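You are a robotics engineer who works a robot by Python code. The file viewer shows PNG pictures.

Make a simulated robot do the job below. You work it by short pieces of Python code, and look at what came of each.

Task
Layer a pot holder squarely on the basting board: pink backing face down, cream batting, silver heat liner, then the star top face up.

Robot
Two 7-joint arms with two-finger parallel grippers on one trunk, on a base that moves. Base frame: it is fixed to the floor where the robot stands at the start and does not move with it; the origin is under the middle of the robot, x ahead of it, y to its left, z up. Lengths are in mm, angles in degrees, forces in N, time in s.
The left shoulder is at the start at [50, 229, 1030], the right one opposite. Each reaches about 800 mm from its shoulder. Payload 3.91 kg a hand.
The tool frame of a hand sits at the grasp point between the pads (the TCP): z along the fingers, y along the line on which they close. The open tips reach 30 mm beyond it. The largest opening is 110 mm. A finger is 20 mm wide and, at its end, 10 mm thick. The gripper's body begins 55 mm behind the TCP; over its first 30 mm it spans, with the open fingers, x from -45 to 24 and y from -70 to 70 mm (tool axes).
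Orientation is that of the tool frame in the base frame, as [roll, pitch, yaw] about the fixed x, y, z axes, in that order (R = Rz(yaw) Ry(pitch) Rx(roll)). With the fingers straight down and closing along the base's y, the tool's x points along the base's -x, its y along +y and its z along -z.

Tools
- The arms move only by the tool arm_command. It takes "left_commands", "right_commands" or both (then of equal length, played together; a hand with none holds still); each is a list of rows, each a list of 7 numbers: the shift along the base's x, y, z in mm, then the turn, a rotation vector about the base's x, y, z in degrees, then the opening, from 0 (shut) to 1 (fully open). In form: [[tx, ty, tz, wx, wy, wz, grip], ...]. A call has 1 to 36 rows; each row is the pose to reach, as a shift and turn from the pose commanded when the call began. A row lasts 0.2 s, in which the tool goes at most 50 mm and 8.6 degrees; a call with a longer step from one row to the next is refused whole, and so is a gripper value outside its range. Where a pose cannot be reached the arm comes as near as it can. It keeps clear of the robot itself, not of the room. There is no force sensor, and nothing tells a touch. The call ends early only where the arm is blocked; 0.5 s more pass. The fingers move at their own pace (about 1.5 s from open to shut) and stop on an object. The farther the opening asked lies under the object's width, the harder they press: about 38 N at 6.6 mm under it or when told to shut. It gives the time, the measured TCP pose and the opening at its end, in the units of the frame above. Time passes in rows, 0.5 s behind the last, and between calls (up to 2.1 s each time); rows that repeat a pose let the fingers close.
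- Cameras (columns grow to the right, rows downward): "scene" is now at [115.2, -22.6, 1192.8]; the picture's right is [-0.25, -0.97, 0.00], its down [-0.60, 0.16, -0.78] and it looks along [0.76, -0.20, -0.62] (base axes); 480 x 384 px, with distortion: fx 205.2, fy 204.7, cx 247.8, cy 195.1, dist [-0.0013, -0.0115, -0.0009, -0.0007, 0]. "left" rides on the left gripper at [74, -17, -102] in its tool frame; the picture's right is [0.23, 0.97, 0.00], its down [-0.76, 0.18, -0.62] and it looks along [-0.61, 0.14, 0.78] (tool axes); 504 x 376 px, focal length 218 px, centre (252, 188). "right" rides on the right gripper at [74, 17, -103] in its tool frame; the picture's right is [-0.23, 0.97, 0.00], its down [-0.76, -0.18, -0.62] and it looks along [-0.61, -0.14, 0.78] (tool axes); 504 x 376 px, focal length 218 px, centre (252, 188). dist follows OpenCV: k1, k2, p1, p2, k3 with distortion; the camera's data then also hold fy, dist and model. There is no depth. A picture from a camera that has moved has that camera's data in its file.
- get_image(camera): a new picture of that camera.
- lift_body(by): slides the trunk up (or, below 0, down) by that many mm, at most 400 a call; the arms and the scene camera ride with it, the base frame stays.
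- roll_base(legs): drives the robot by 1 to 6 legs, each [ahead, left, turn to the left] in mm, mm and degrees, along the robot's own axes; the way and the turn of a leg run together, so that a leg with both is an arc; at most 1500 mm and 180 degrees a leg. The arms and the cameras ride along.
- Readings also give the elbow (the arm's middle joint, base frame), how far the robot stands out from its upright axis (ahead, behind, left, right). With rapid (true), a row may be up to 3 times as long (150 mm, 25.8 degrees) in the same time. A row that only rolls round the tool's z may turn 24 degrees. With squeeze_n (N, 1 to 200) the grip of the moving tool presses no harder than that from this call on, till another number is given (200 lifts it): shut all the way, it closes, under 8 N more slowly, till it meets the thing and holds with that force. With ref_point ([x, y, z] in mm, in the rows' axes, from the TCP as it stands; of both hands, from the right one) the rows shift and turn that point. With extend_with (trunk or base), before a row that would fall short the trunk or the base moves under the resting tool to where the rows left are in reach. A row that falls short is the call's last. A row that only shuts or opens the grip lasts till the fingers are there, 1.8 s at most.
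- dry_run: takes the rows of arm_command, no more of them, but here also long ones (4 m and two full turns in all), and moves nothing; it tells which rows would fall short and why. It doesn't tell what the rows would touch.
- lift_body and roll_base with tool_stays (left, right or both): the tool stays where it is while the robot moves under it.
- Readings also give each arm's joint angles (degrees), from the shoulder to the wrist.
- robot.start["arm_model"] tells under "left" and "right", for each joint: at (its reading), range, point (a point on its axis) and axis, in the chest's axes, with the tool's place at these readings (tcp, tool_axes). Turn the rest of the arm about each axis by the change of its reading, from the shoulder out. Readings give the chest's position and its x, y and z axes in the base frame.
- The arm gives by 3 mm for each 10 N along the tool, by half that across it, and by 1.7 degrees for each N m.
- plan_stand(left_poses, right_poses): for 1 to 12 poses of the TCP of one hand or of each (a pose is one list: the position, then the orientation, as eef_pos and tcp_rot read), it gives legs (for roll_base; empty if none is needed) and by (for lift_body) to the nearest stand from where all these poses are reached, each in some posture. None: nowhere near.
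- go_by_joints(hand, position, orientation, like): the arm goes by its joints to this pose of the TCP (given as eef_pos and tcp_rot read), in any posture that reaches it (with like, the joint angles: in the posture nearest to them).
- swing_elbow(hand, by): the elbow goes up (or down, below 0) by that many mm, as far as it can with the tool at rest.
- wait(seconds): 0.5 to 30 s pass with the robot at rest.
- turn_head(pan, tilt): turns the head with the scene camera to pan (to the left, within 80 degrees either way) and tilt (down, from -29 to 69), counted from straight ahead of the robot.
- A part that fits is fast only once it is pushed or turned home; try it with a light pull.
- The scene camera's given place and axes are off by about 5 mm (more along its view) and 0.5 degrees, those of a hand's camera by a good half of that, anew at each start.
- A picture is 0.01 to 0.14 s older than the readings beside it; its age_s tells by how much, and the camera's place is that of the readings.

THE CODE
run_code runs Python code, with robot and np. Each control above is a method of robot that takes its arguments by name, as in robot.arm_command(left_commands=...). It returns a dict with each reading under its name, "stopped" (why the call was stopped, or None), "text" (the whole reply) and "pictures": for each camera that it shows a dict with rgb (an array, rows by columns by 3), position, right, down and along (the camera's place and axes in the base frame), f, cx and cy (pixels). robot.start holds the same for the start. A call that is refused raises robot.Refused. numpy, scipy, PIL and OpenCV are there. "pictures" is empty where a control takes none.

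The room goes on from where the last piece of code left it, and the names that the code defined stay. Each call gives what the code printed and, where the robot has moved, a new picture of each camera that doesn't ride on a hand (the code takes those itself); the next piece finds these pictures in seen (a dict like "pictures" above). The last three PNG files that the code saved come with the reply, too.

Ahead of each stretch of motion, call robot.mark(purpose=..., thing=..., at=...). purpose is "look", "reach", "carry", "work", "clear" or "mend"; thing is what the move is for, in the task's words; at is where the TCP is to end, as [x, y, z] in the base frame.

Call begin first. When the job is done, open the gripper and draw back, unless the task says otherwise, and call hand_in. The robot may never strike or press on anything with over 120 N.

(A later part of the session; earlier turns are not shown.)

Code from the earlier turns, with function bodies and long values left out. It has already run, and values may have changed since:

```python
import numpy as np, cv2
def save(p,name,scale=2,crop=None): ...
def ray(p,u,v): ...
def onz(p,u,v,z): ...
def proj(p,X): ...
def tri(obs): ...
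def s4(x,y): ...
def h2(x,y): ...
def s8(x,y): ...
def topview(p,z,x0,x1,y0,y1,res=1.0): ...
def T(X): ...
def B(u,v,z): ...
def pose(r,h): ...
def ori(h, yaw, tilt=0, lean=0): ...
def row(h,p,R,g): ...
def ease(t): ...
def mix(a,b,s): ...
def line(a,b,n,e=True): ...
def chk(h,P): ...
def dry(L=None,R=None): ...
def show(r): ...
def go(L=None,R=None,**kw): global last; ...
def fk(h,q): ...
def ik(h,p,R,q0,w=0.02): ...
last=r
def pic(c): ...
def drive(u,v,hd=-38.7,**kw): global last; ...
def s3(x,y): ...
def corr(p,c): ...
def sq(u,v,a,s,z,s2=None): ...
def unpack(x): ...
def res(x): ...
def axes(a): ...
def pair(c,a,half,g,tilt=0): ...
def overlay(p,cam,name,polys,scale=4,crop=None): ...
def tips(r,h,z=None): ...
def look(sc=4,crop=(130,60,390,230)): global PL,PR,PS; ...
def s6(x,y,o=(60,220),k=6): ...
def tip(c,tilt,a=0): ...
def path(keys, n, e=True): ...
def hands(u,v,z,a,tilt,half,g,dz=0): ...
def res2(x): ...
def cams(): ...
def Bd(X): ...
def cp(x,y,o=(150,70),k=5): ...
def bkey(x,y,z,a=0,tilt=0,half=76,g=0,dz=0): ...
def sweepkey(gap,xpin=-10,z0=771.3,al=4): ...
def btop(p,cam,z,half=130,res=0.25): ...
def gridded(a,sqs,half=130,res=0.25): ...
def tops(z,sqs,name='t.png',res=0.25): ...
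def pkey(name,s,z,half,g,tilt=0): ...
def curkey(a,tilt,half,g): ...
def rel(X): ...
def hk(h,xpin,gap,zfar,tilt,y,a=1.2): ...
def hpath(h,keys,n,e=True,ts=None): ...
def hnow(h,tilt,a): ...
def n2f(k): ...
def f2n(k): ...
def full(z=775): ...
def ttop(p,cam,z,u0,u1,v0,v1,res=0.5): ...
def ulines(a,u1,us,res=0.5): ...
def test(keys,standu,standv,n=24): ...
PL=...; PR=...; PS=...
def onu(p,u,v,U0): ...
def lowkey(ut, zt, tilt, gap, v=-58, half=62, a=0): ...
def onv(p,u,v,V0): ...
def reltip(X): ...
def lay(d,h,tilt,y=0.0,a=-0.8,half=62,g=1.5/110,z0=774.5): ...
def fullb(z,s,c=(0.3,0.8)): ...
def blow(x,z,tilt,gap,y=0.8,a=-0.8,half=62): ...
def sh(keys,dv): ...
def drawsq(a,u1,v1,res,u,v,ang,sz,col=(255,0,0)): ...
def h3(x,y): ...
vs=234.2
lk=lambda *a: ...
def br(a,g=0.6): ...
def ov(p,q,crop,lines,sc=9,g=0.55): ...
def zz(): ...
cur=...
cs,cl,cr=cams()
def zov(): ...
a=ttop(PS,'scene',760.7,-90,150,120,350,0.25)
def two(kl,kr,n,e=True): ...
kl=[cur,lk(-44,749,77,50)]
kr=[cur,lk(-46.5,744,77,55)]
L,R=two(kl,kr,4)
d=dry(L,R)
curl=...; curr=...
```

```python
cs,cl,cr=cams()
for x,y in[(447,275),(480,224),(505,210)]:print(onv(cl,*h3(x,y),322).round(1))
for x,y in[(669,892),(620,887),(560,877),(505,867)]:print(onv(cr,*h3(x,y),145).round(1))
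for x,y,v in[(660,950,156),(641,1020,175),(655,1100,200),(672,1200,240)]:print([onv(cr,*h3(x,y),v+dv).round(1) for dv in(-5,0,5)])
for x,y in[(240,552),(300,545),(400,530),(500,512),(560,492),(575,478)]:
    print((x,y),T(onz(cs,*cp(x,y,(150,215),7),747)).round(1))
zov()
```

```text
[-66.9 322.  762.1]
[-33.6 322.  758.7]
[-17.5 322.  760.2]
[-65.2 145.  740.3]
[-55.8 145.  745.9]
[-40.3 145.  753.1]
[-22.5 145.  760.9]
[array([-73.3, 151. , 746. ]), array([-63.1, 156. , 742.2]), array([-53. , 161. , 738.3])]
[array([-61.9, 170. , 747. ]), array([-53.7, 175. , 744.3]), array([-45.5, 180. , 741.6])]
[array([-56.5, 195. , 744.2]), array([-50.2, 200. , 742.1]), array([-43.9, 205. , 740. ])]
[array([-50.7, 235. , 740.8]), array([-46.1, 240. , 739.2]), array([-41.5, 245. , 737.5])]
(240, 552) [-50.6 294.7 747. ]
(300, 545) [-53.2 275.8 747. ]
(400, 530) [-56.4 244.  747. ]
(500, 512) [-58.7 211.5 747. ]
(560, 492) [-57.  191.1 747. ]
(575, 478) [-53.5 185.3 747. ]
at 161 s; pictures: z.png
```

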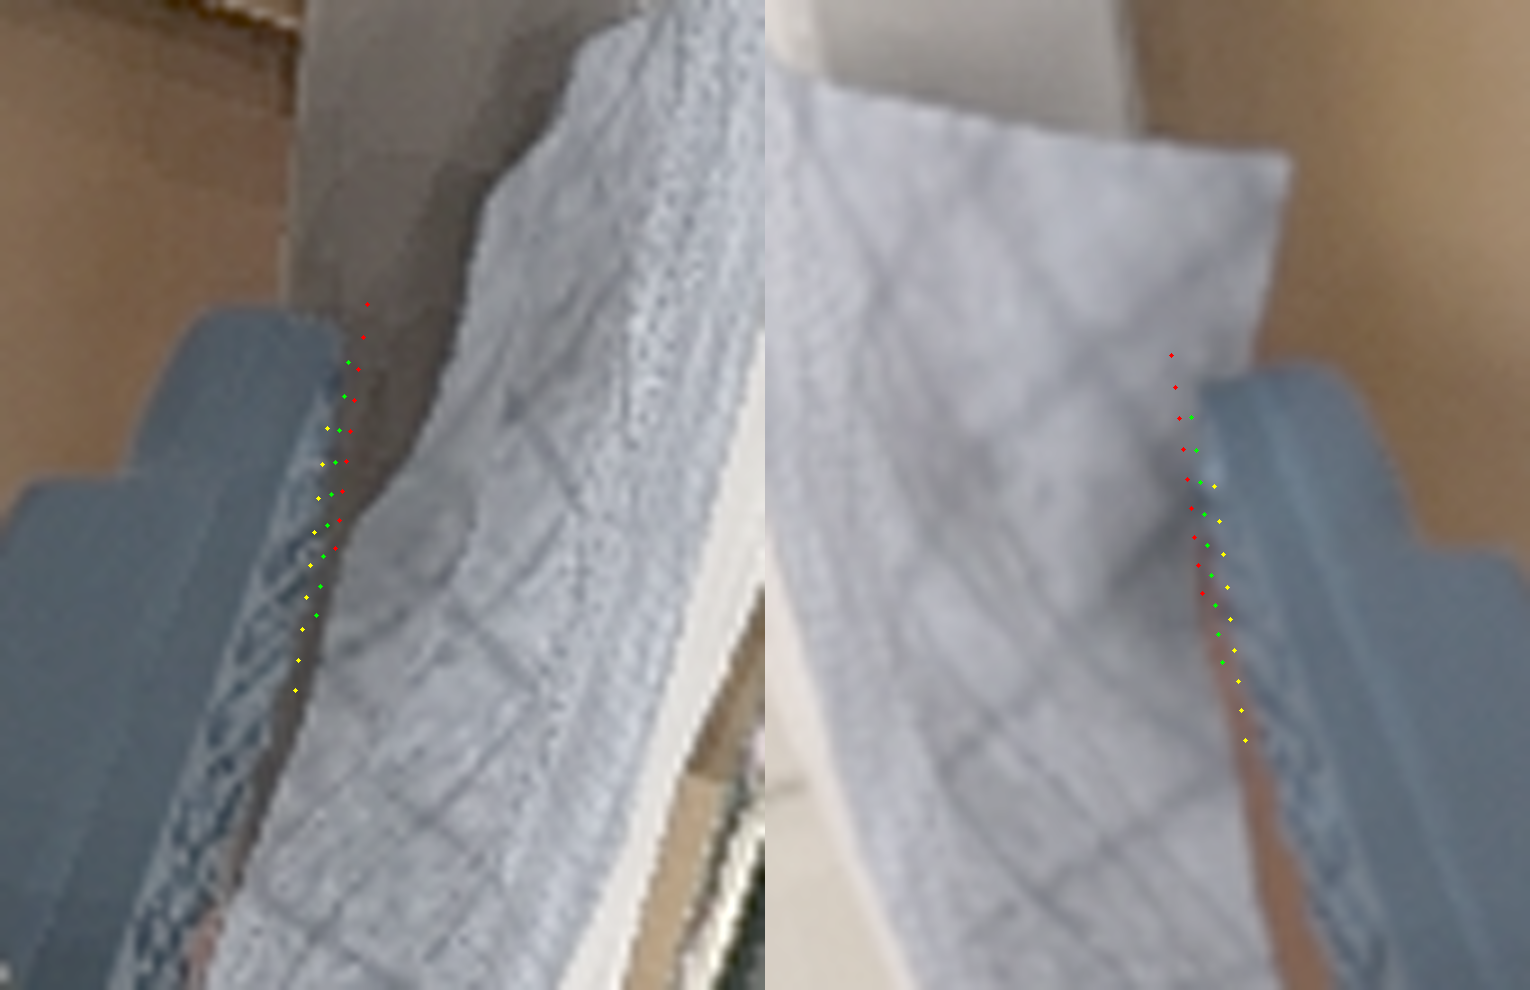

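```python
kr=[curr]+[lk(u,z,77,55) for u,z in[(-49,733),(-44,721),(-26,718),(-13,721),(-20,727),(-28,733),(-33,742),(-36,751),(-37,758)]]
kl=[curl,lk(-41,753,77,50),lk(-37,758,77,50)]
L,R=two(kl,kr,20)
print(chk('left',L),chk('right',R));d=dry(L,R)
if 'every row' in d['text']:
    robot.mark(purpose='mend',thing='silver heat liner',at=[float(x) for x in B(-60,174,791)])
    go(L,R);curl,curr=kl[-1],kr[-1]
    zz();save(br(PS['rgb']),'s.png',7,(150,215,280,320))
```

```text
(np.float64(0.8522074535003721), np.float64(0.0)) (np.float64(9.396244509786454), np.float64(0.0))
every row is in reach
left T [-59.1 292.7 790.5] cmdT [-60.6 294.2 789.1] rot err 0.32 gap 50.7 q [33.6, 27.1, -94.6, 128.8, -46.2, -100.7, -5.5] elb [-208.  593.  809.]
right T [-60.3 175.1 790.6] cmdT [-60.  174.2 791.5] rot err 0.37 gap 55.8 q [33.5, 28.4, -94.7, 129.8, -46.3, -101.3, -5.3] elb [-204. -121.  812.]
stopped None clock 164.9 base [297.4, 319.7, -38.6] chest z 1048.2
at 165 s; pictures: scene, h.png, z.png, s.png
```

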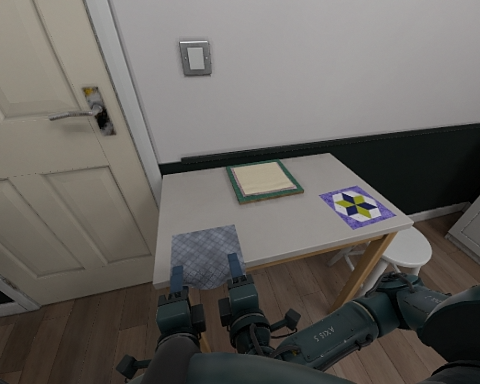

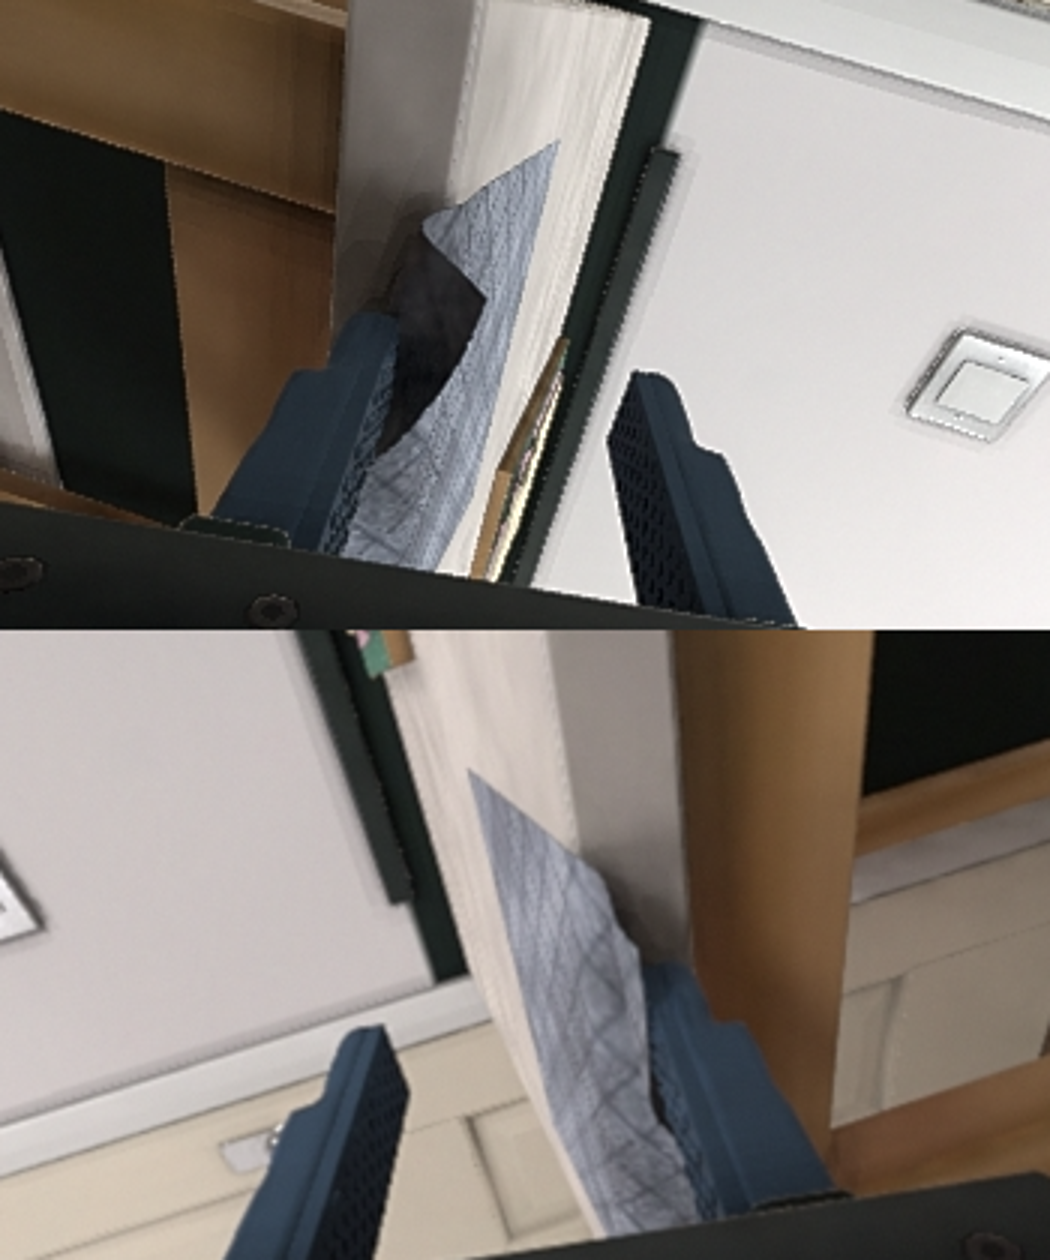

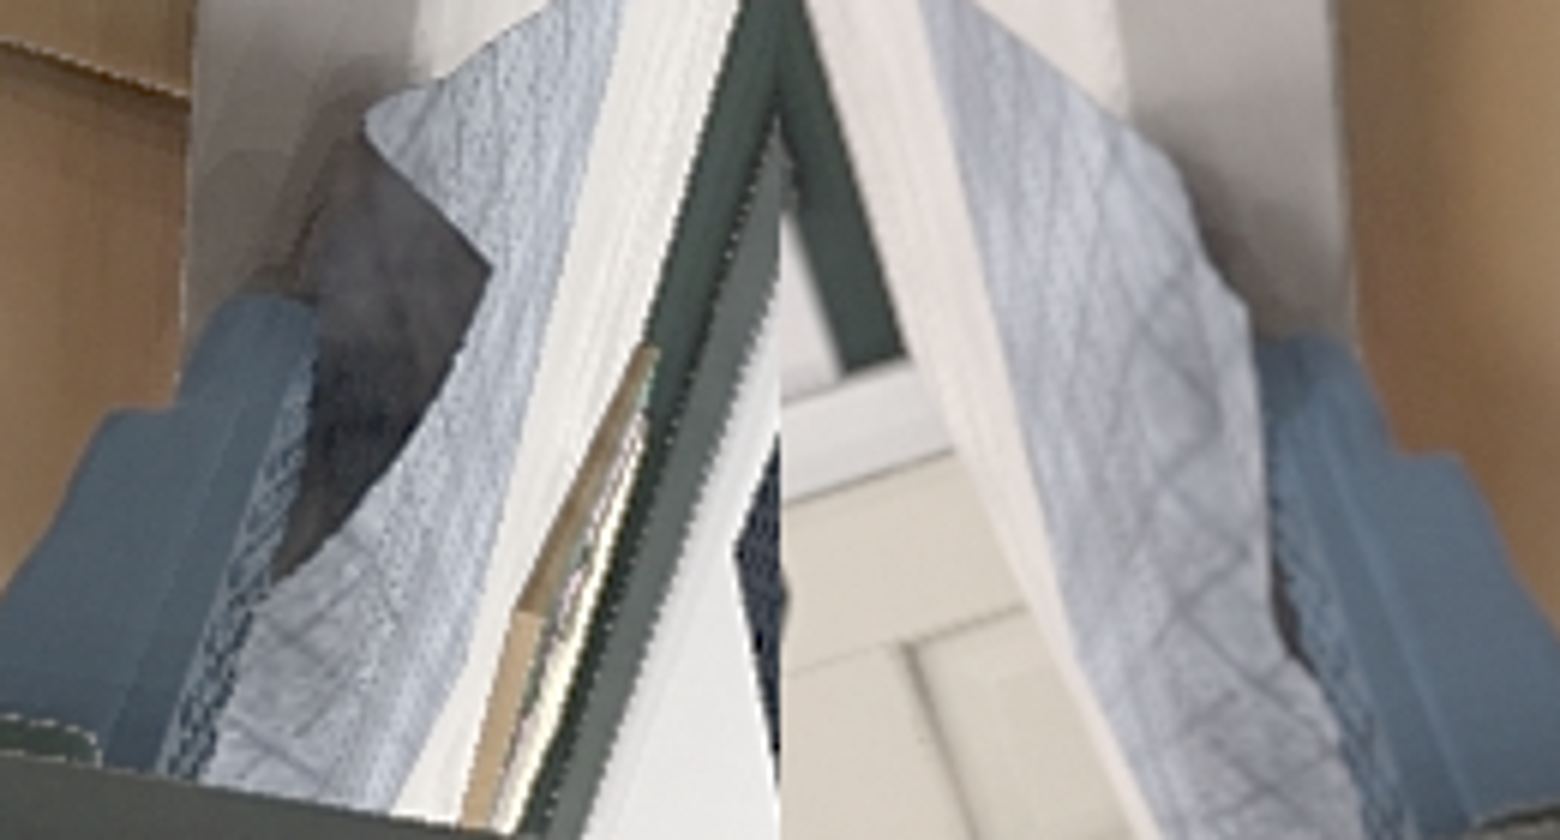

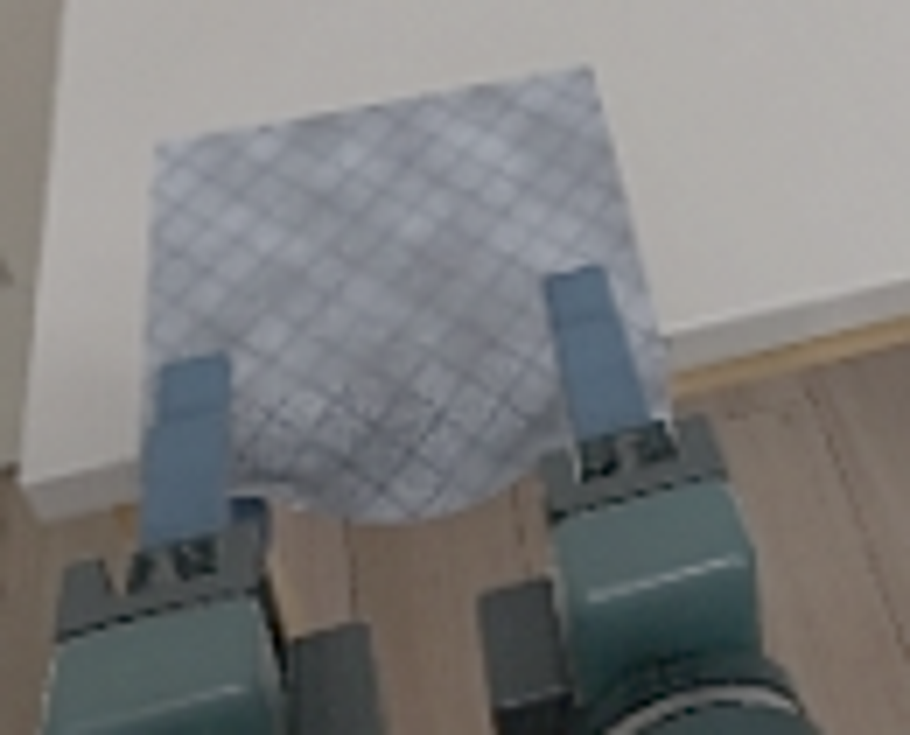

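```python
cs,cl,cr=cams()
for V0 in (322,318):
    Q=np.array([onv(cl,*h3(x,y),V0) for x,y in[(455,208),(435,213),(422,226),(430,242),(486,298)]]);print(Q.round(1),np.linalg.norm(np.diff(Q,axis=0),axis=1).sum())
for V0 in (145,149):
    Q=np.array([onv(cr,*h3(x,y),V0) for x,y in[(578,858),(602,877),(620,925),(640,948)]]);print(Q.round(1),np.linalg.norm(np.diff(Q,axis=0),axis=1).sum())
for x,y in[(232,478),(270,482),(320,508),(400,522),(480,500),(520,475),(545,455),(668,420)]:
    print((x,y),T(onz(cs,*cp(x,y,(150,215),7),758)).round(1))
zov()
```

```text
[[-14.2 322.  759.6]
 [-22.3 322.  757.6]
 [-33.2 322.  758.5]
 [-40.9 322.  762.9]
 [-59.1 322.  779.1]] 52.47839703407607
[[ 4.000e-01  3.180e+02  7.557e+02]
 [-8.500e+00  3.180e+02  7.535e+02]
 [-2.040e+01  3.180e+02  7.546e+02]
 [-2.890e+01  3.180e+02  7.593e+02]
 [-4.890e+01  3.180e+02  7.771e+02]] 57.59040372636746
[[-26.6 145.  762. ]
 [-41.9 145.  762.1]
 [-65.7 145.  767.4]
 [-75.8 145.  768.1]] 49.846185810915365
[[-13.5 149.  758.6]
 [-30.3 149.  758.7]
 [-56.3 149.  764.5]
 [-67.5 149.  765.2]] 54.59027650024993
(232, 478) [-30.9 294.6 758. ]
(270, 482) [-35.5 282.7 758. ]
(320, 508) [-48.5 267.4 758. ]
(400, 522) [-59.6 243.  758. ]
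(480, 500) [-58.9 217.2 758. ]
(520, 475) [-53.8 203.2 758. ]
(545, 455) [-49.  194.1 758. ]
(668, 420) [-47.3 151.5 758. ]
at 165 s; pictures: z.png
```

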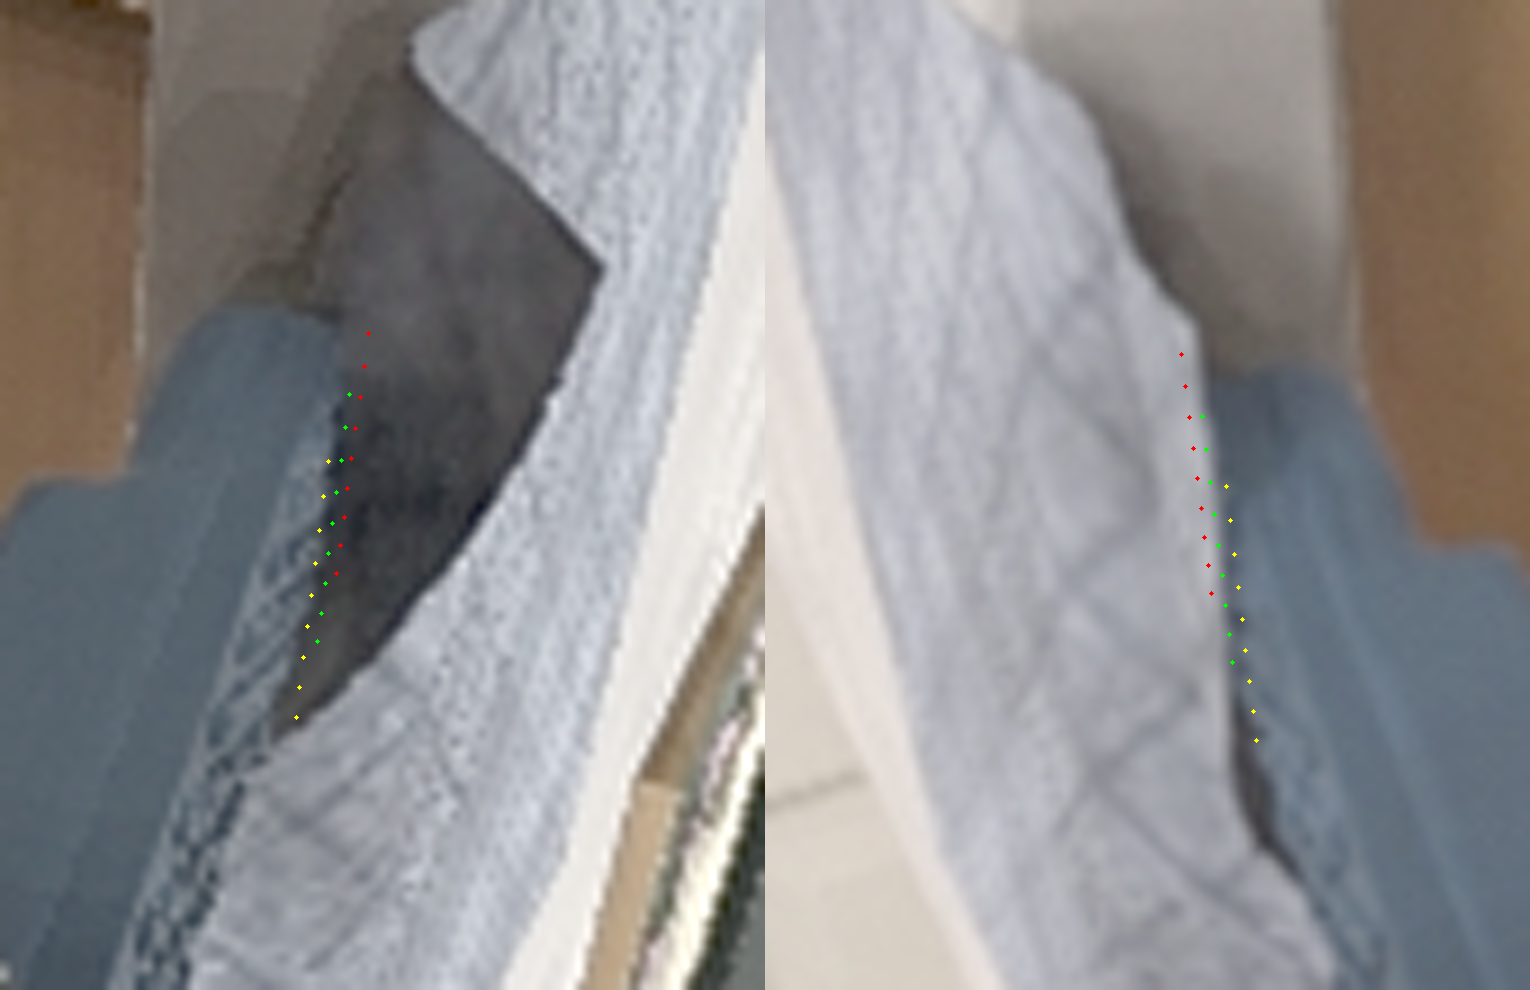

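```python
kr=[curr,lk(-37,758.5,77,0)]
kl=[curl,lk(-38,752,77,50),lk(-36,745,77,50)]
L,R=two(kl,kr,9,True);L.append(L[-1]);R.append(R[-1])
d=dry(L,R)
if 'every row' in d['text']:
    robot.mark(purpose='reach',thing='silver heat liner',at=[float(x) for x in B(-66,174,765)])
    go(L,R);curl,curr=kl[-1],kr[-1]
    zz();save(br(PS['rgb']),'s.png',7,(150,215,280,320))
```

```text
every row is in reach
left T [-59.4 294.4 776.6] cmdT [-59.6 294.2 776.1] rot err 0.32 gap 50.7 q [32.7, 27.5, -95.2, 126.7, -47.1, -99.3, -3.6] elb [-209.  592.  809.]
right T [-65.2 175.2 764.1] cmdT [-66.2 174.2 765.2] rot err 0.25 gap 1.6 q [31.3, 28.6, -96.4, 126.0, -49.1, -99.4, -1.8] elb [-212. -122.  807.]
stopped None clock 167.5 base [297.4, 319.7, -38.6] chest z 1048.2
at 168 s; pictures: scene, h.png, z.png, s.png
```

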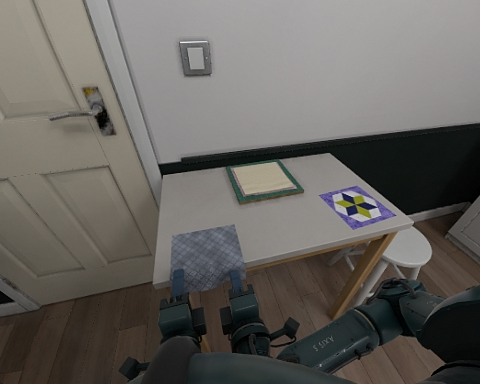

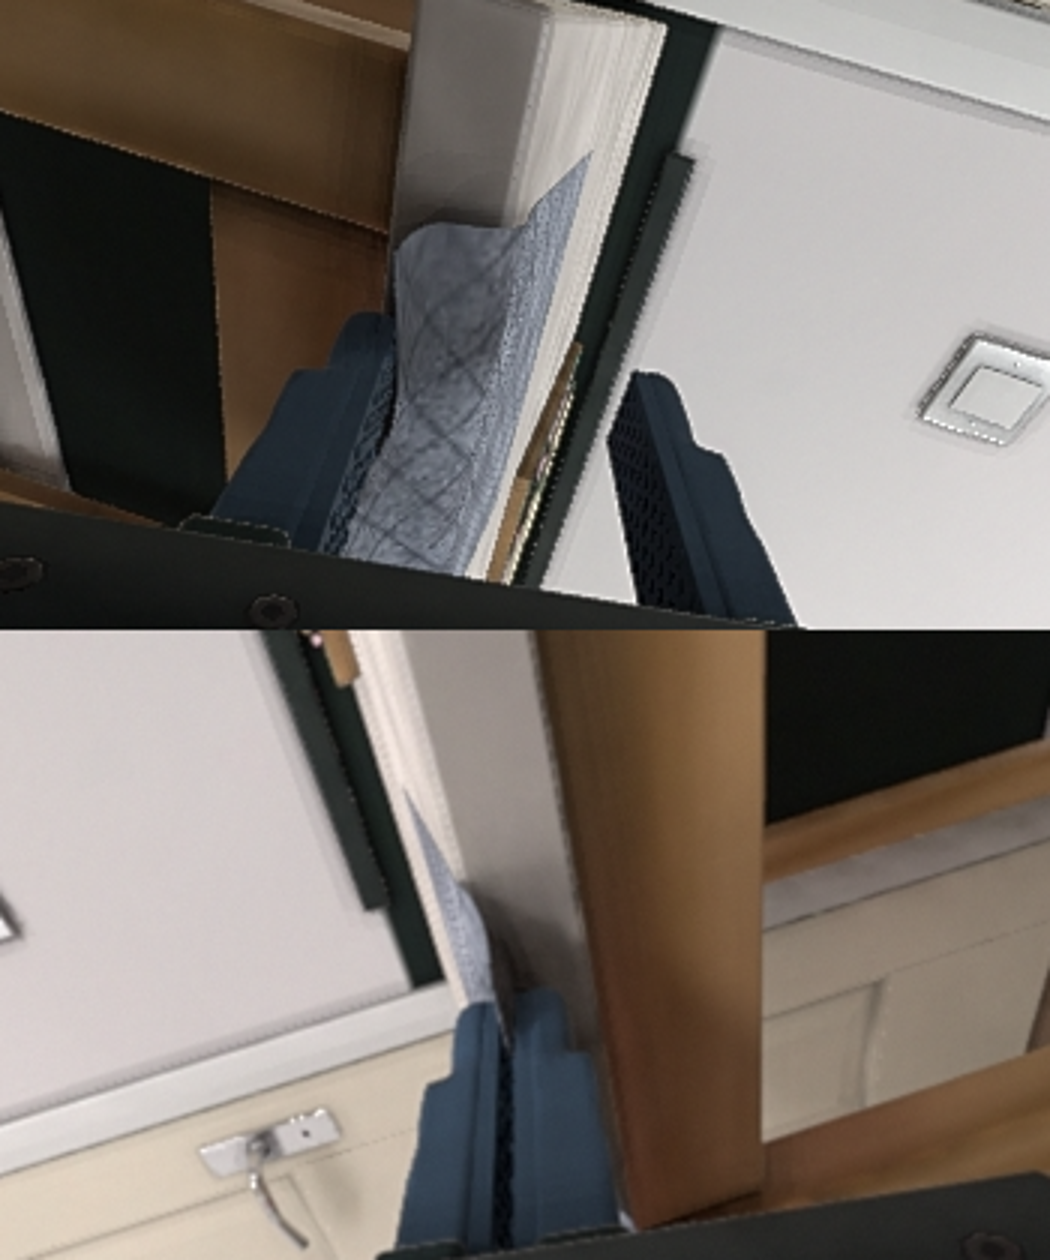

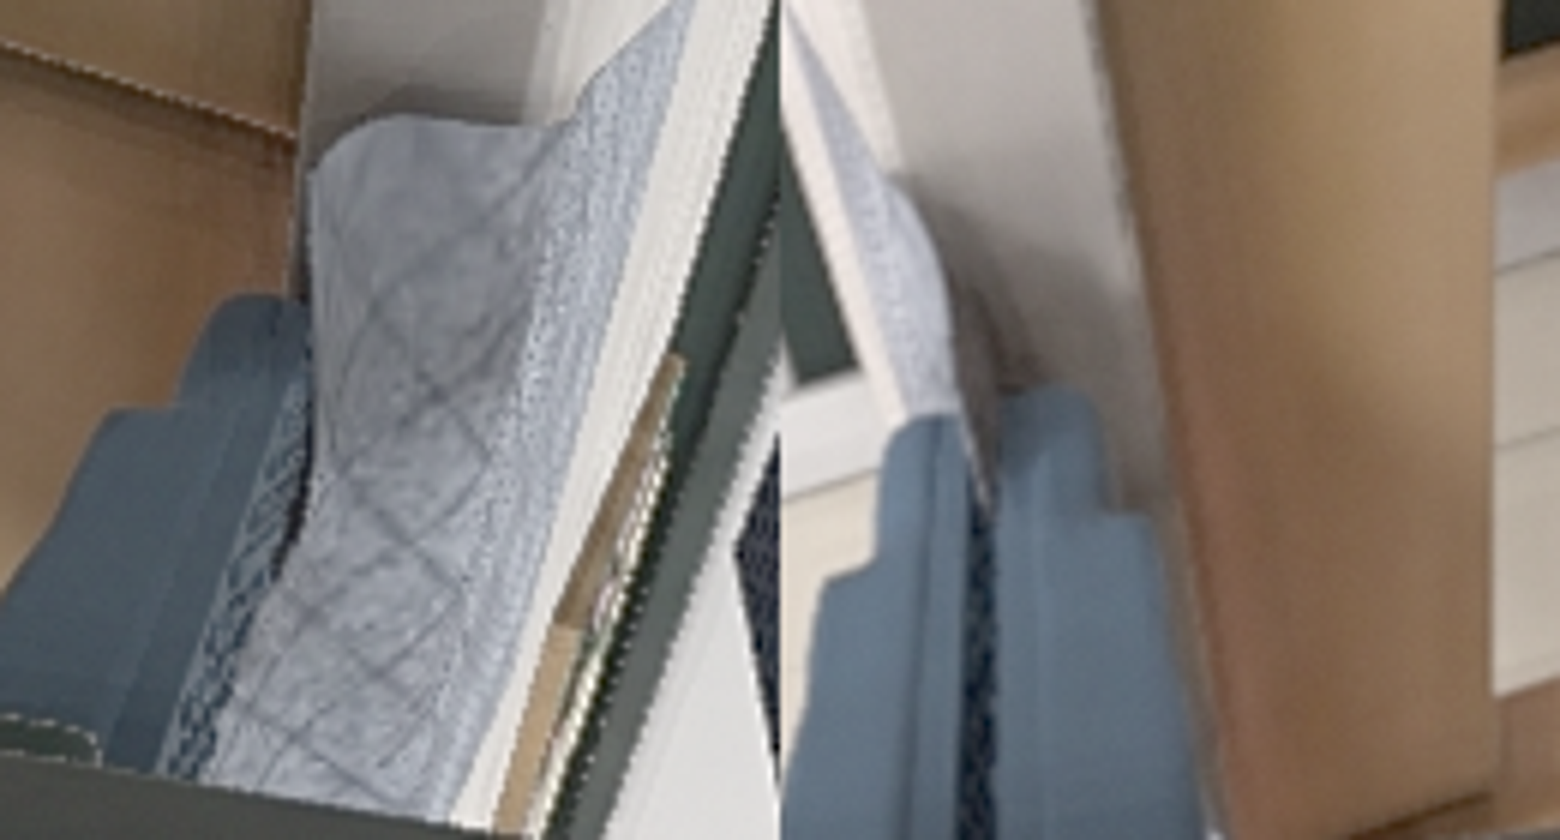

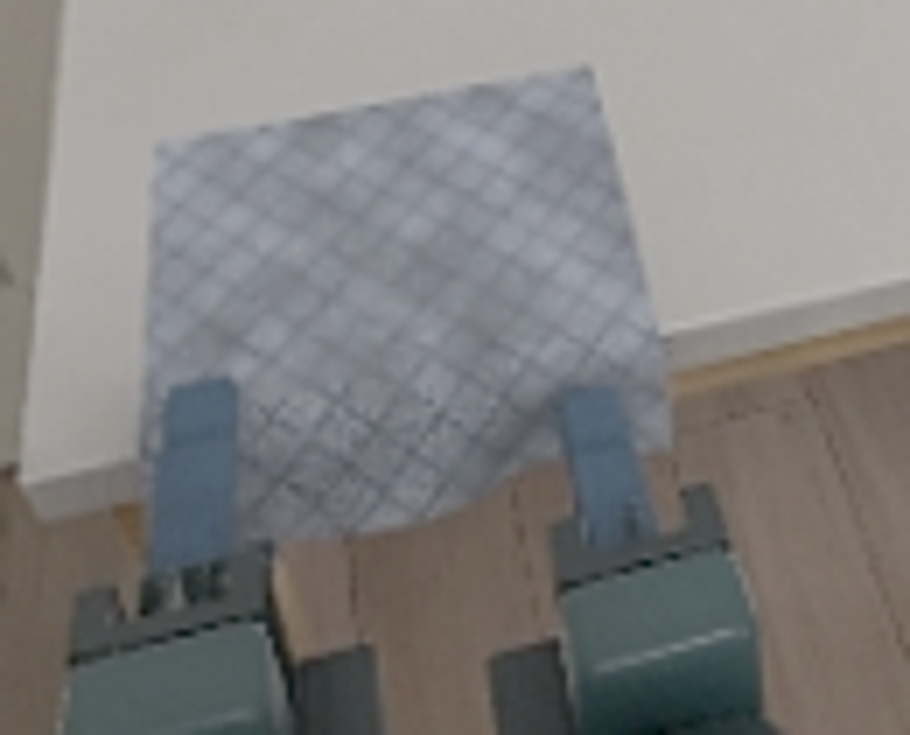

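```python
kl=[curl,lk(-35,745.5,77,0)]
L,_=path(kl,8);L.append(L[-1])
d=dry(L,None)
if 'every row' in d['text']:
    robot.mark(purpose='reach',thing='silver heat liner',at=[float(x) for x in B(-64,294,752)])
    go(L,None);curl=kl[-1]
    zz();save(br(PS['rgb']),'s.png',7,(150,215,280,320))
```

```text
every row is in reach
left T [-64.3 293.5 751.5] cmdT [-64.2 294.2 752.2] rot err 0.17 gap 1.7 q [30.8, 27.5, -96.5, 122.9, -49.4, -97.5, -0.3] elb [-220.  593.  804.]
right T [-65.2 175.2 764. ] cmdT [-66.2 174.2 765.2] rot err 0.3 gap 1.6 q [31.3, 28.6, -96.4, 126.0, -49.1, -99.4, -1.8] elb [-212. -122.  807.]
stopped None clock 169.5 base [297.4, 319.7, -38.6] chest z 1048.2
at 170 s; pictures: scene, h.png, z.png, s.png
```

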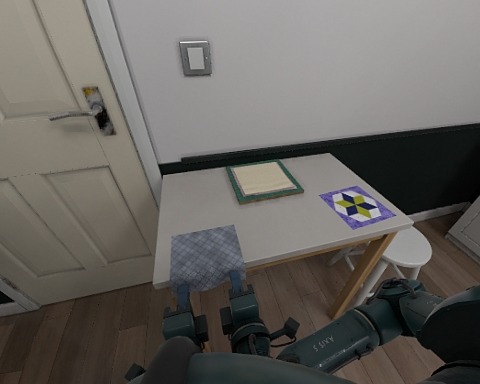

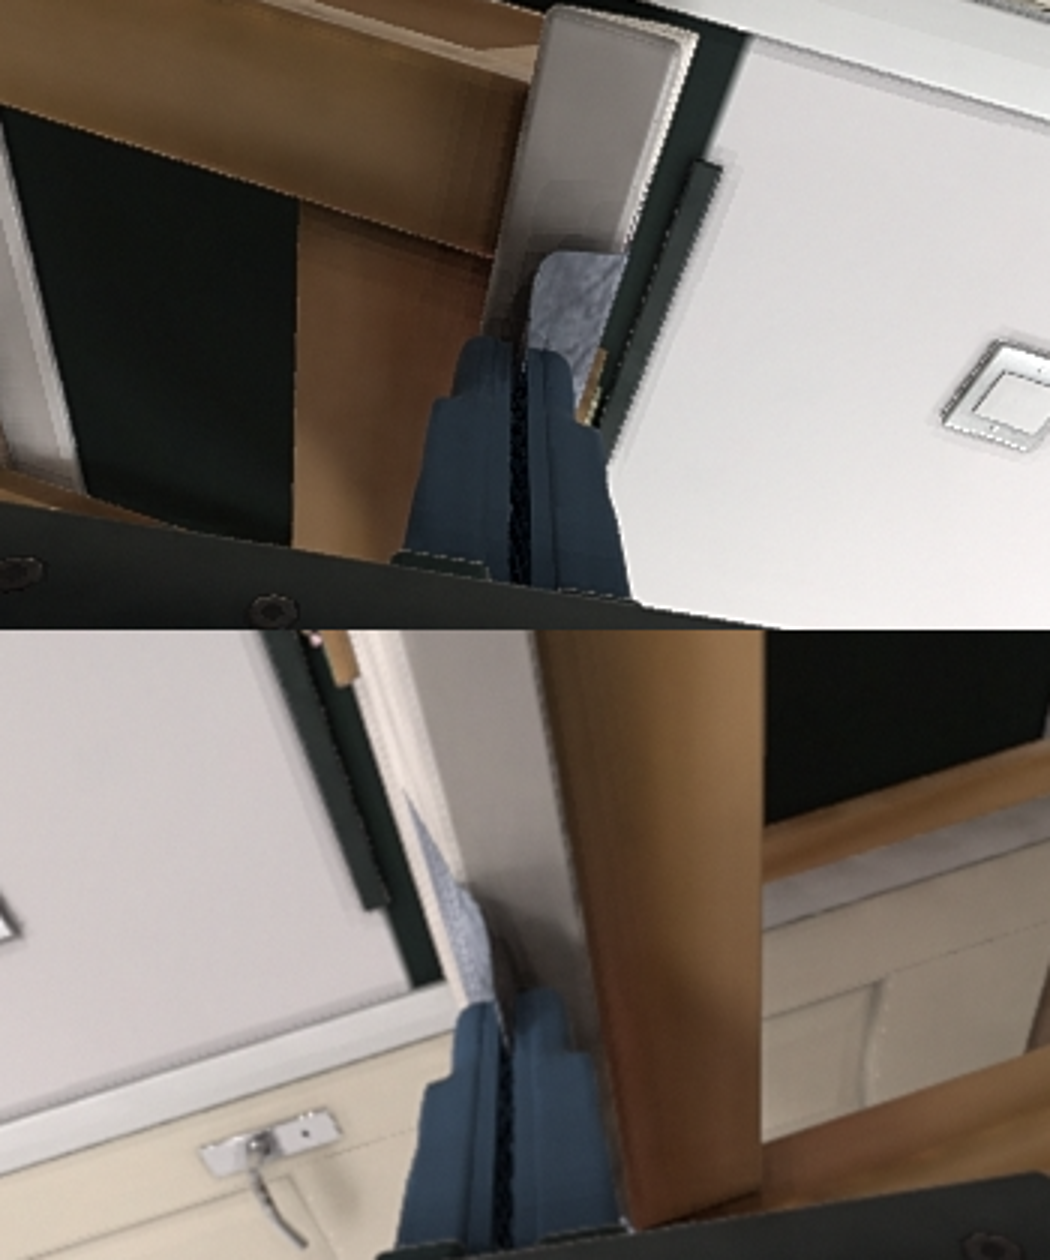

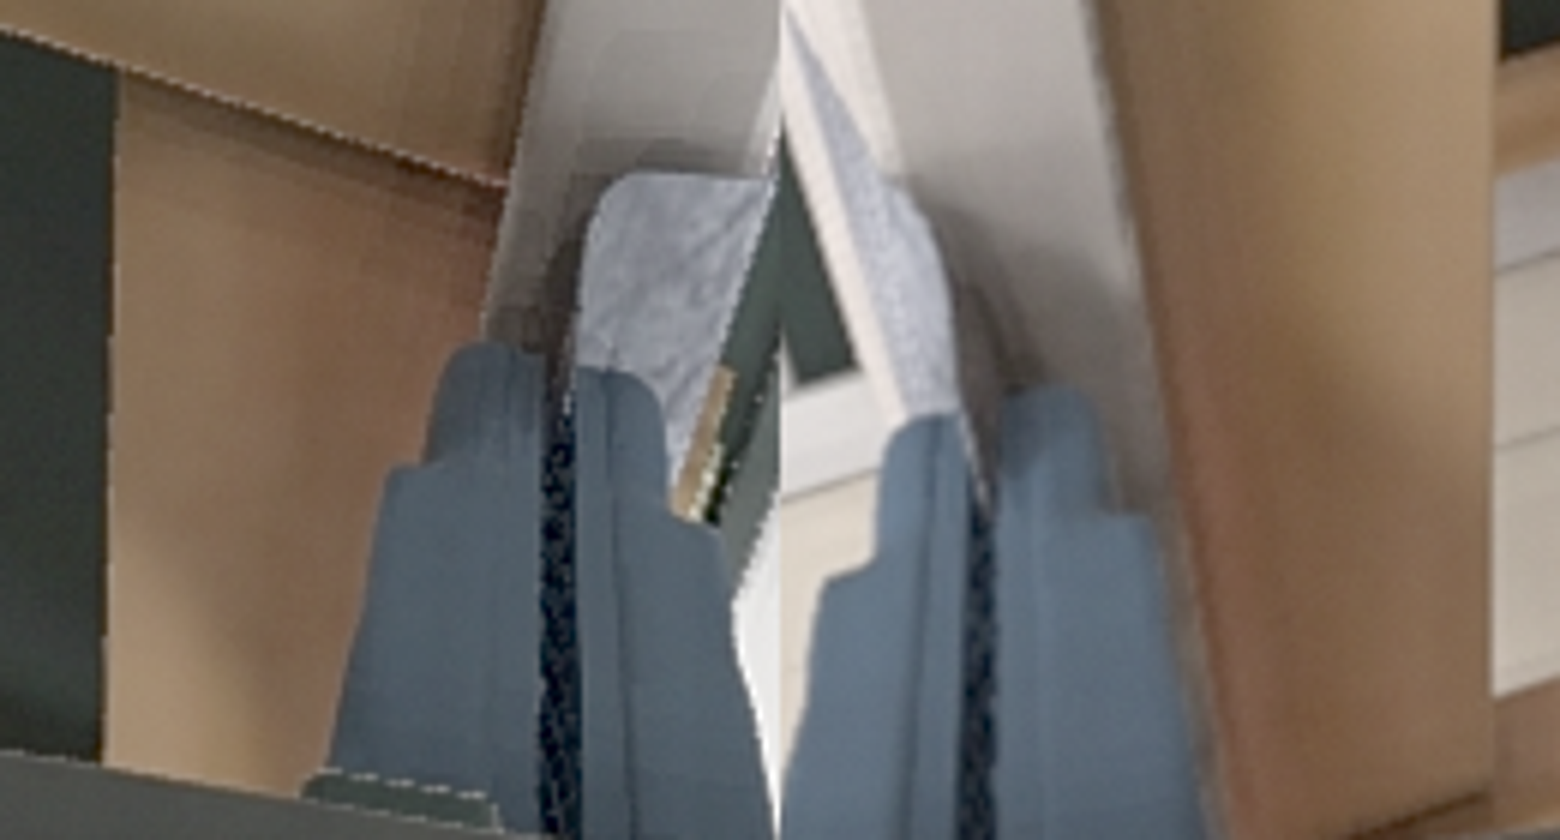

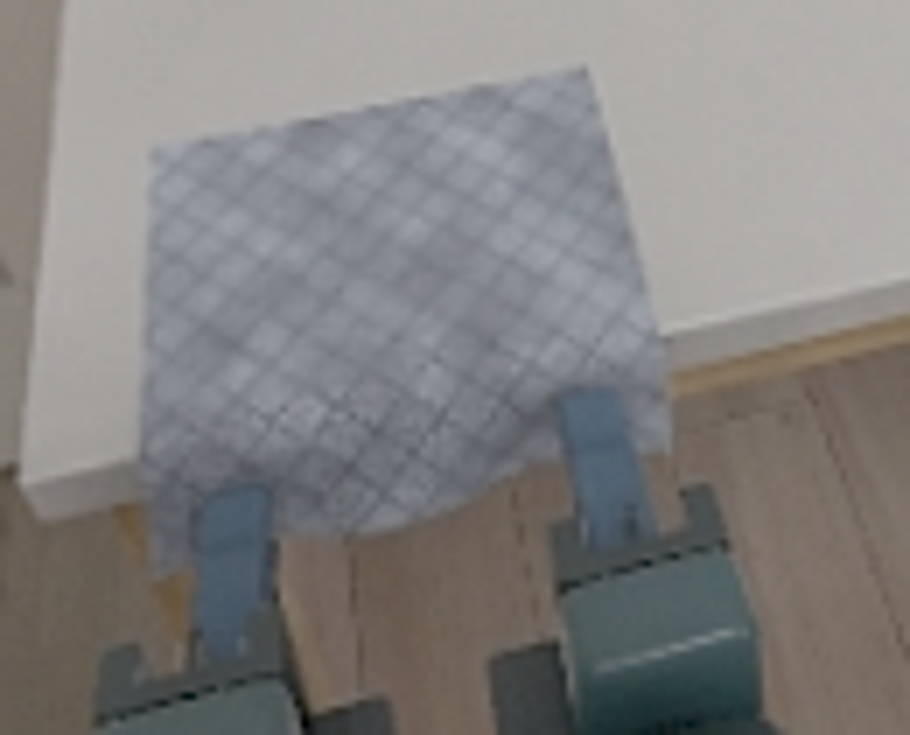

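```python
cs,cl,cr=cams()
def ingrip(h,px):
    p,Rr=pose(last,h);o,d=ray(cs,*px);n=Rr.apply([0,1,0]);X=o+d*((p-o)@n)/(d@n);return Rr.inv().apply(X-p).round(1)
for h,pts in(('left',[(157,578),(190,572),(278,538),(197,492),(272,484)]),('right',[(672,450),(640,455),(560,460),(560,392),(617,385)])):
    print(h,[ingrip(h,cp(x,y,(150,215),7)) for x,y in pts])
```

```text
left [array([26.4,  0. , 11. ]), array([16.2, -0. , 10.2]), array([-11.1,   0. ,  15. ]), array([15.4, -0. , 42. ]), array([-9.2, -0. , 37.7])]
right [array([21.6,  0. ,  4.7]), array([11.1, -0. ,  5.8]), array([-14.6,  -0. ,  11.7]), array([-9.6, -0. , 40.6]), array([10. , -0. , 37.7])]
at 170 s; pictures: none, as the robot has not moved
```

```python
hf=62.5
mid=[[-30,vs,785,0,76,hf,0,0.5],[-14,vs,828,0,72,hf,0,1.5],[32,vs,892,0,66,hf,0,2],[110,vs,950,0,62,hf,0,2]]
L,R=two([curl]+mid,[curr]+mid,18)
print(chk('left',L),chk('right',R));d=dry(L,R)
if 'every row' in d['text']:
    robot.mark(purpose='carry',thing='silver heat liner',at=[float(x) for x in B(84,vs,964)])
    go(L,R);cur=mid[-1]
    look(2,(0,0,504,376));save(br(PS['rgb']),'s.png',5,(110,130,330,320))
```

```text
(np.float64(23.065931690739287), np.float64(1.8981375748794742)) (np.float64(21.73854703727775), np.float64(1.717591141585683))
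every row is in reach
left T [ 84.5 294.9 967.1] cmdT [ 83.5 296.7 966.1] rot err 0.24 gap 1.7 q [56.0, 17.0, -55.0, 122.6, 5.1, -105.0, -32.2] elb [-109.  541.  888.]
right T [ 82.9 172.5 961.9] cmdT [ 83.5 171.7 962.1] rot err 0.22 gap 1.6 q [55.4, 20.0, -55.4, 124.3, 5.6, -103.9, -30.9] elb [-110.  -83.  891.]
stopped None clock 173.4 base [297.4, 319.7, -38.6] chest z 1048.5
at 174 s; pictures: scene, h.png, s.png
```

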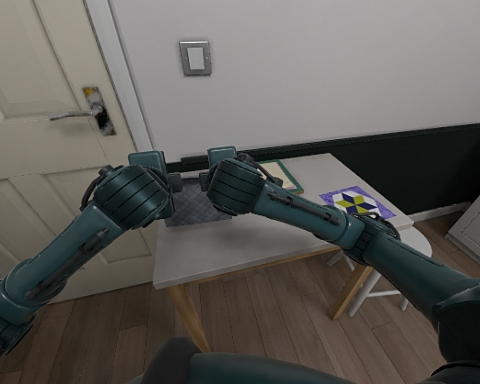

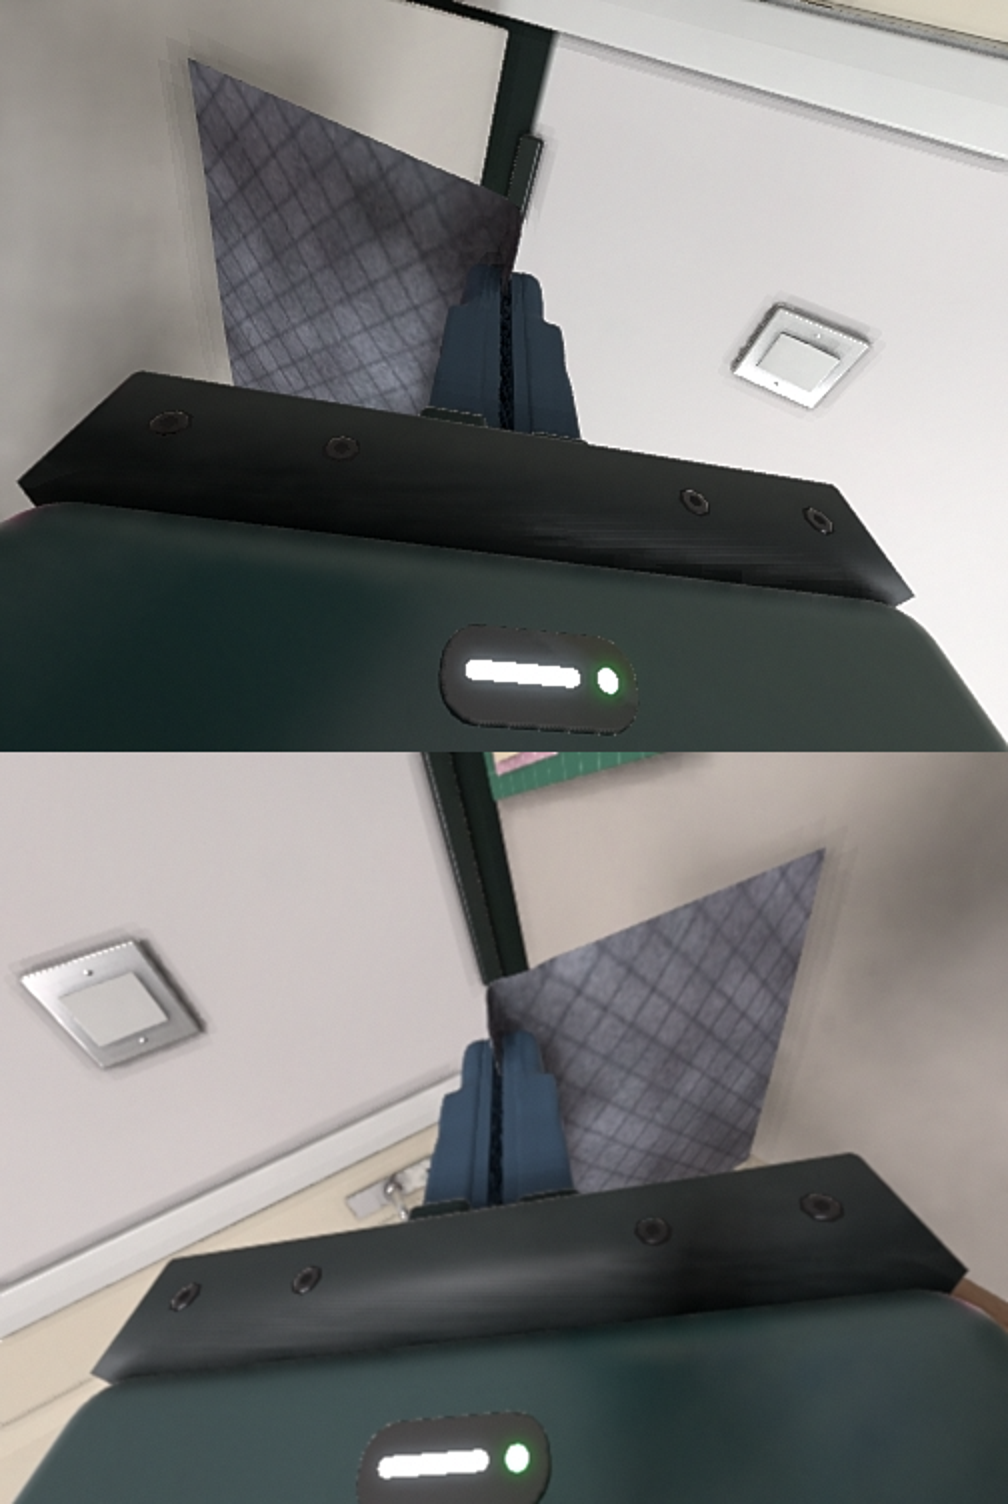

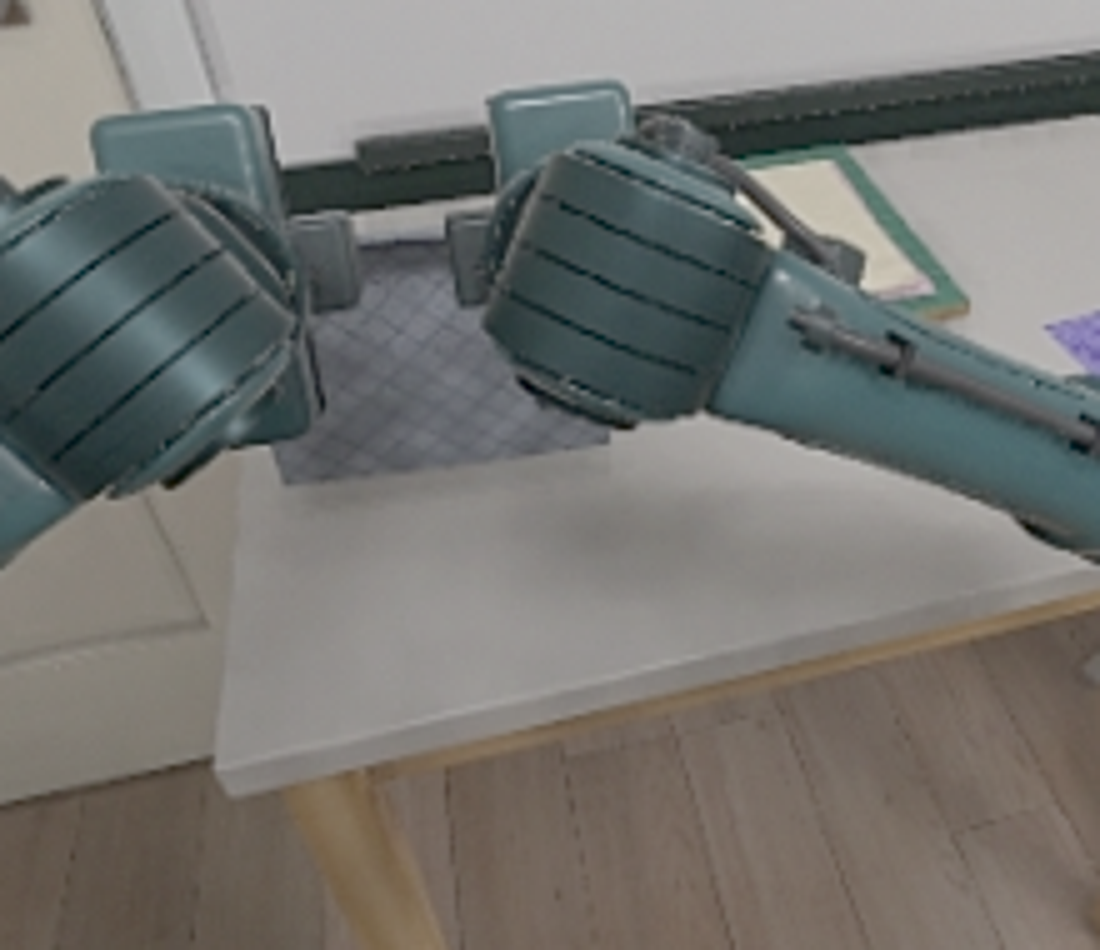

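```python
cs,cl,cr=cams()
A,e=tri([(cl,*h2(189,57)),(cr,*h2(750,406)),(cs,*cp(285,487,(110,130),5))]);print(T(A).round(1),np.round(e,1),reltip(A))
A2,e=tri([(cr,*h2(825,97)),(cs,*cp(609,443,(110,130),5))]);print(T(A2).round(1),np.round(e,1),reltip(A2),np.linalg.norm(A-A2))
A3,e=tri([(cl,*h2(189,57)),(cs,*cp(285,487,(110,130),5))]);print(T(A3).round(1),np.round(e,1))
robot.mark(purpose='carry',thing='silver heat liner',at=[float(x) for x in B(84,-6,964)])
drive(-405,-6)
cur=curkey(0,62,hf,0);cur[7]=2;print(np.round(cur,1))
```

```text
[118.1 327.1 795.5] [0.5 1.4 1.3] [ 6.7 93.4]
[109.7 150.7 793.1] [0.9 0.9] [  0.6 -83. ] 176.55769237981528
[118.7 327.1 795.8] [0.7 0.7]
leg [6.597476050757082, -240.77419234029998, -0.10000000000000142]
left T [ 91.4  56.8 967. ] cmdT [ 91.4  56.8 967. ] rot err 0.0 gap 1.7 q [56.0, 17.1, -55.0, 122.7, 5.1, -104.9, -32.2] elb [-98. 307. 889.]
right T [ 90.8 -65.7 962.3] cmdT [ 90.8 -65.7 962.3] rot err 0.0 gap 1.6 q [55.6, 19.7, -55.7, 124.1, 5.3, -104.6, -30.9] elb [-102. -317.  888.]
stopped None clock 176.3 base [154.9, 133.1, -38.5] chest z 1048.9
base T [-406.3    0.     0. ] -38.5
[117.6  -4.4 950.6   0.   62.   62.5   0.    2. ]
at 176 s; pictures: scene
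```

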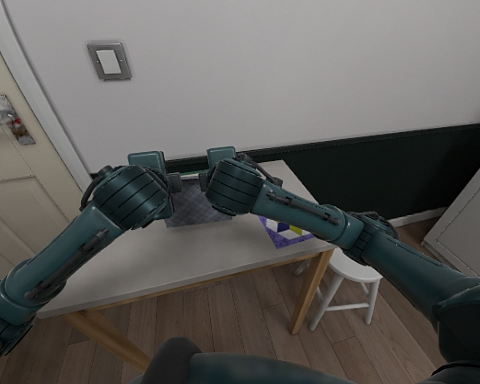

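```python
k1=bkey(78,-1.5,944,1.3,68,62.5,0,1.2)
ks=[cur,[250,-6,962,1.5,64,62.5,0,1.5],k1]
L,R=path(ks,18)
print(chk('left',L),chk('right',R));d=dry(L,R)
if 'every row' in d['text']:
    robot.mark(purpose='carry',thing='silver heat liner',at=[float(x) for x in B(k1[0]-28,k1[1],955)])
    go(L,R);cur=k1
    look(2,(0,0,504,376));save(br(PS['rgb']),'s.png',7,(130,120,290,240))
```

```text
(np.float64(22.75456159387747), np.float64(0.589686986996829)) (np.float64(23.157346649893036), np.float64(0.589686986996829))
every row is in reach
left T [365.2  54.1 958.4] cmdT [364.8  54.9 956.4] rot err 0.36 gap 1.7 q [73.1, -0.2, -52.3, 47.9, 3.7, -52.6, -39.1] elb [-54. 214. 970.]
right T [370.8 -69.1 951.9] cmdT [370. -70. 954.] rot err 0.19 gap 1.6 q [72.0, 4.1, -52.0, 50.3, 9.6, -48.3, -45.1] elb [ -54. -234.  964.]
stopped None clock 180.5 base [154.8, 132.8, -38.5] chest z 1048.9
at 181 s; pictures: scene, h.png, s.png
```

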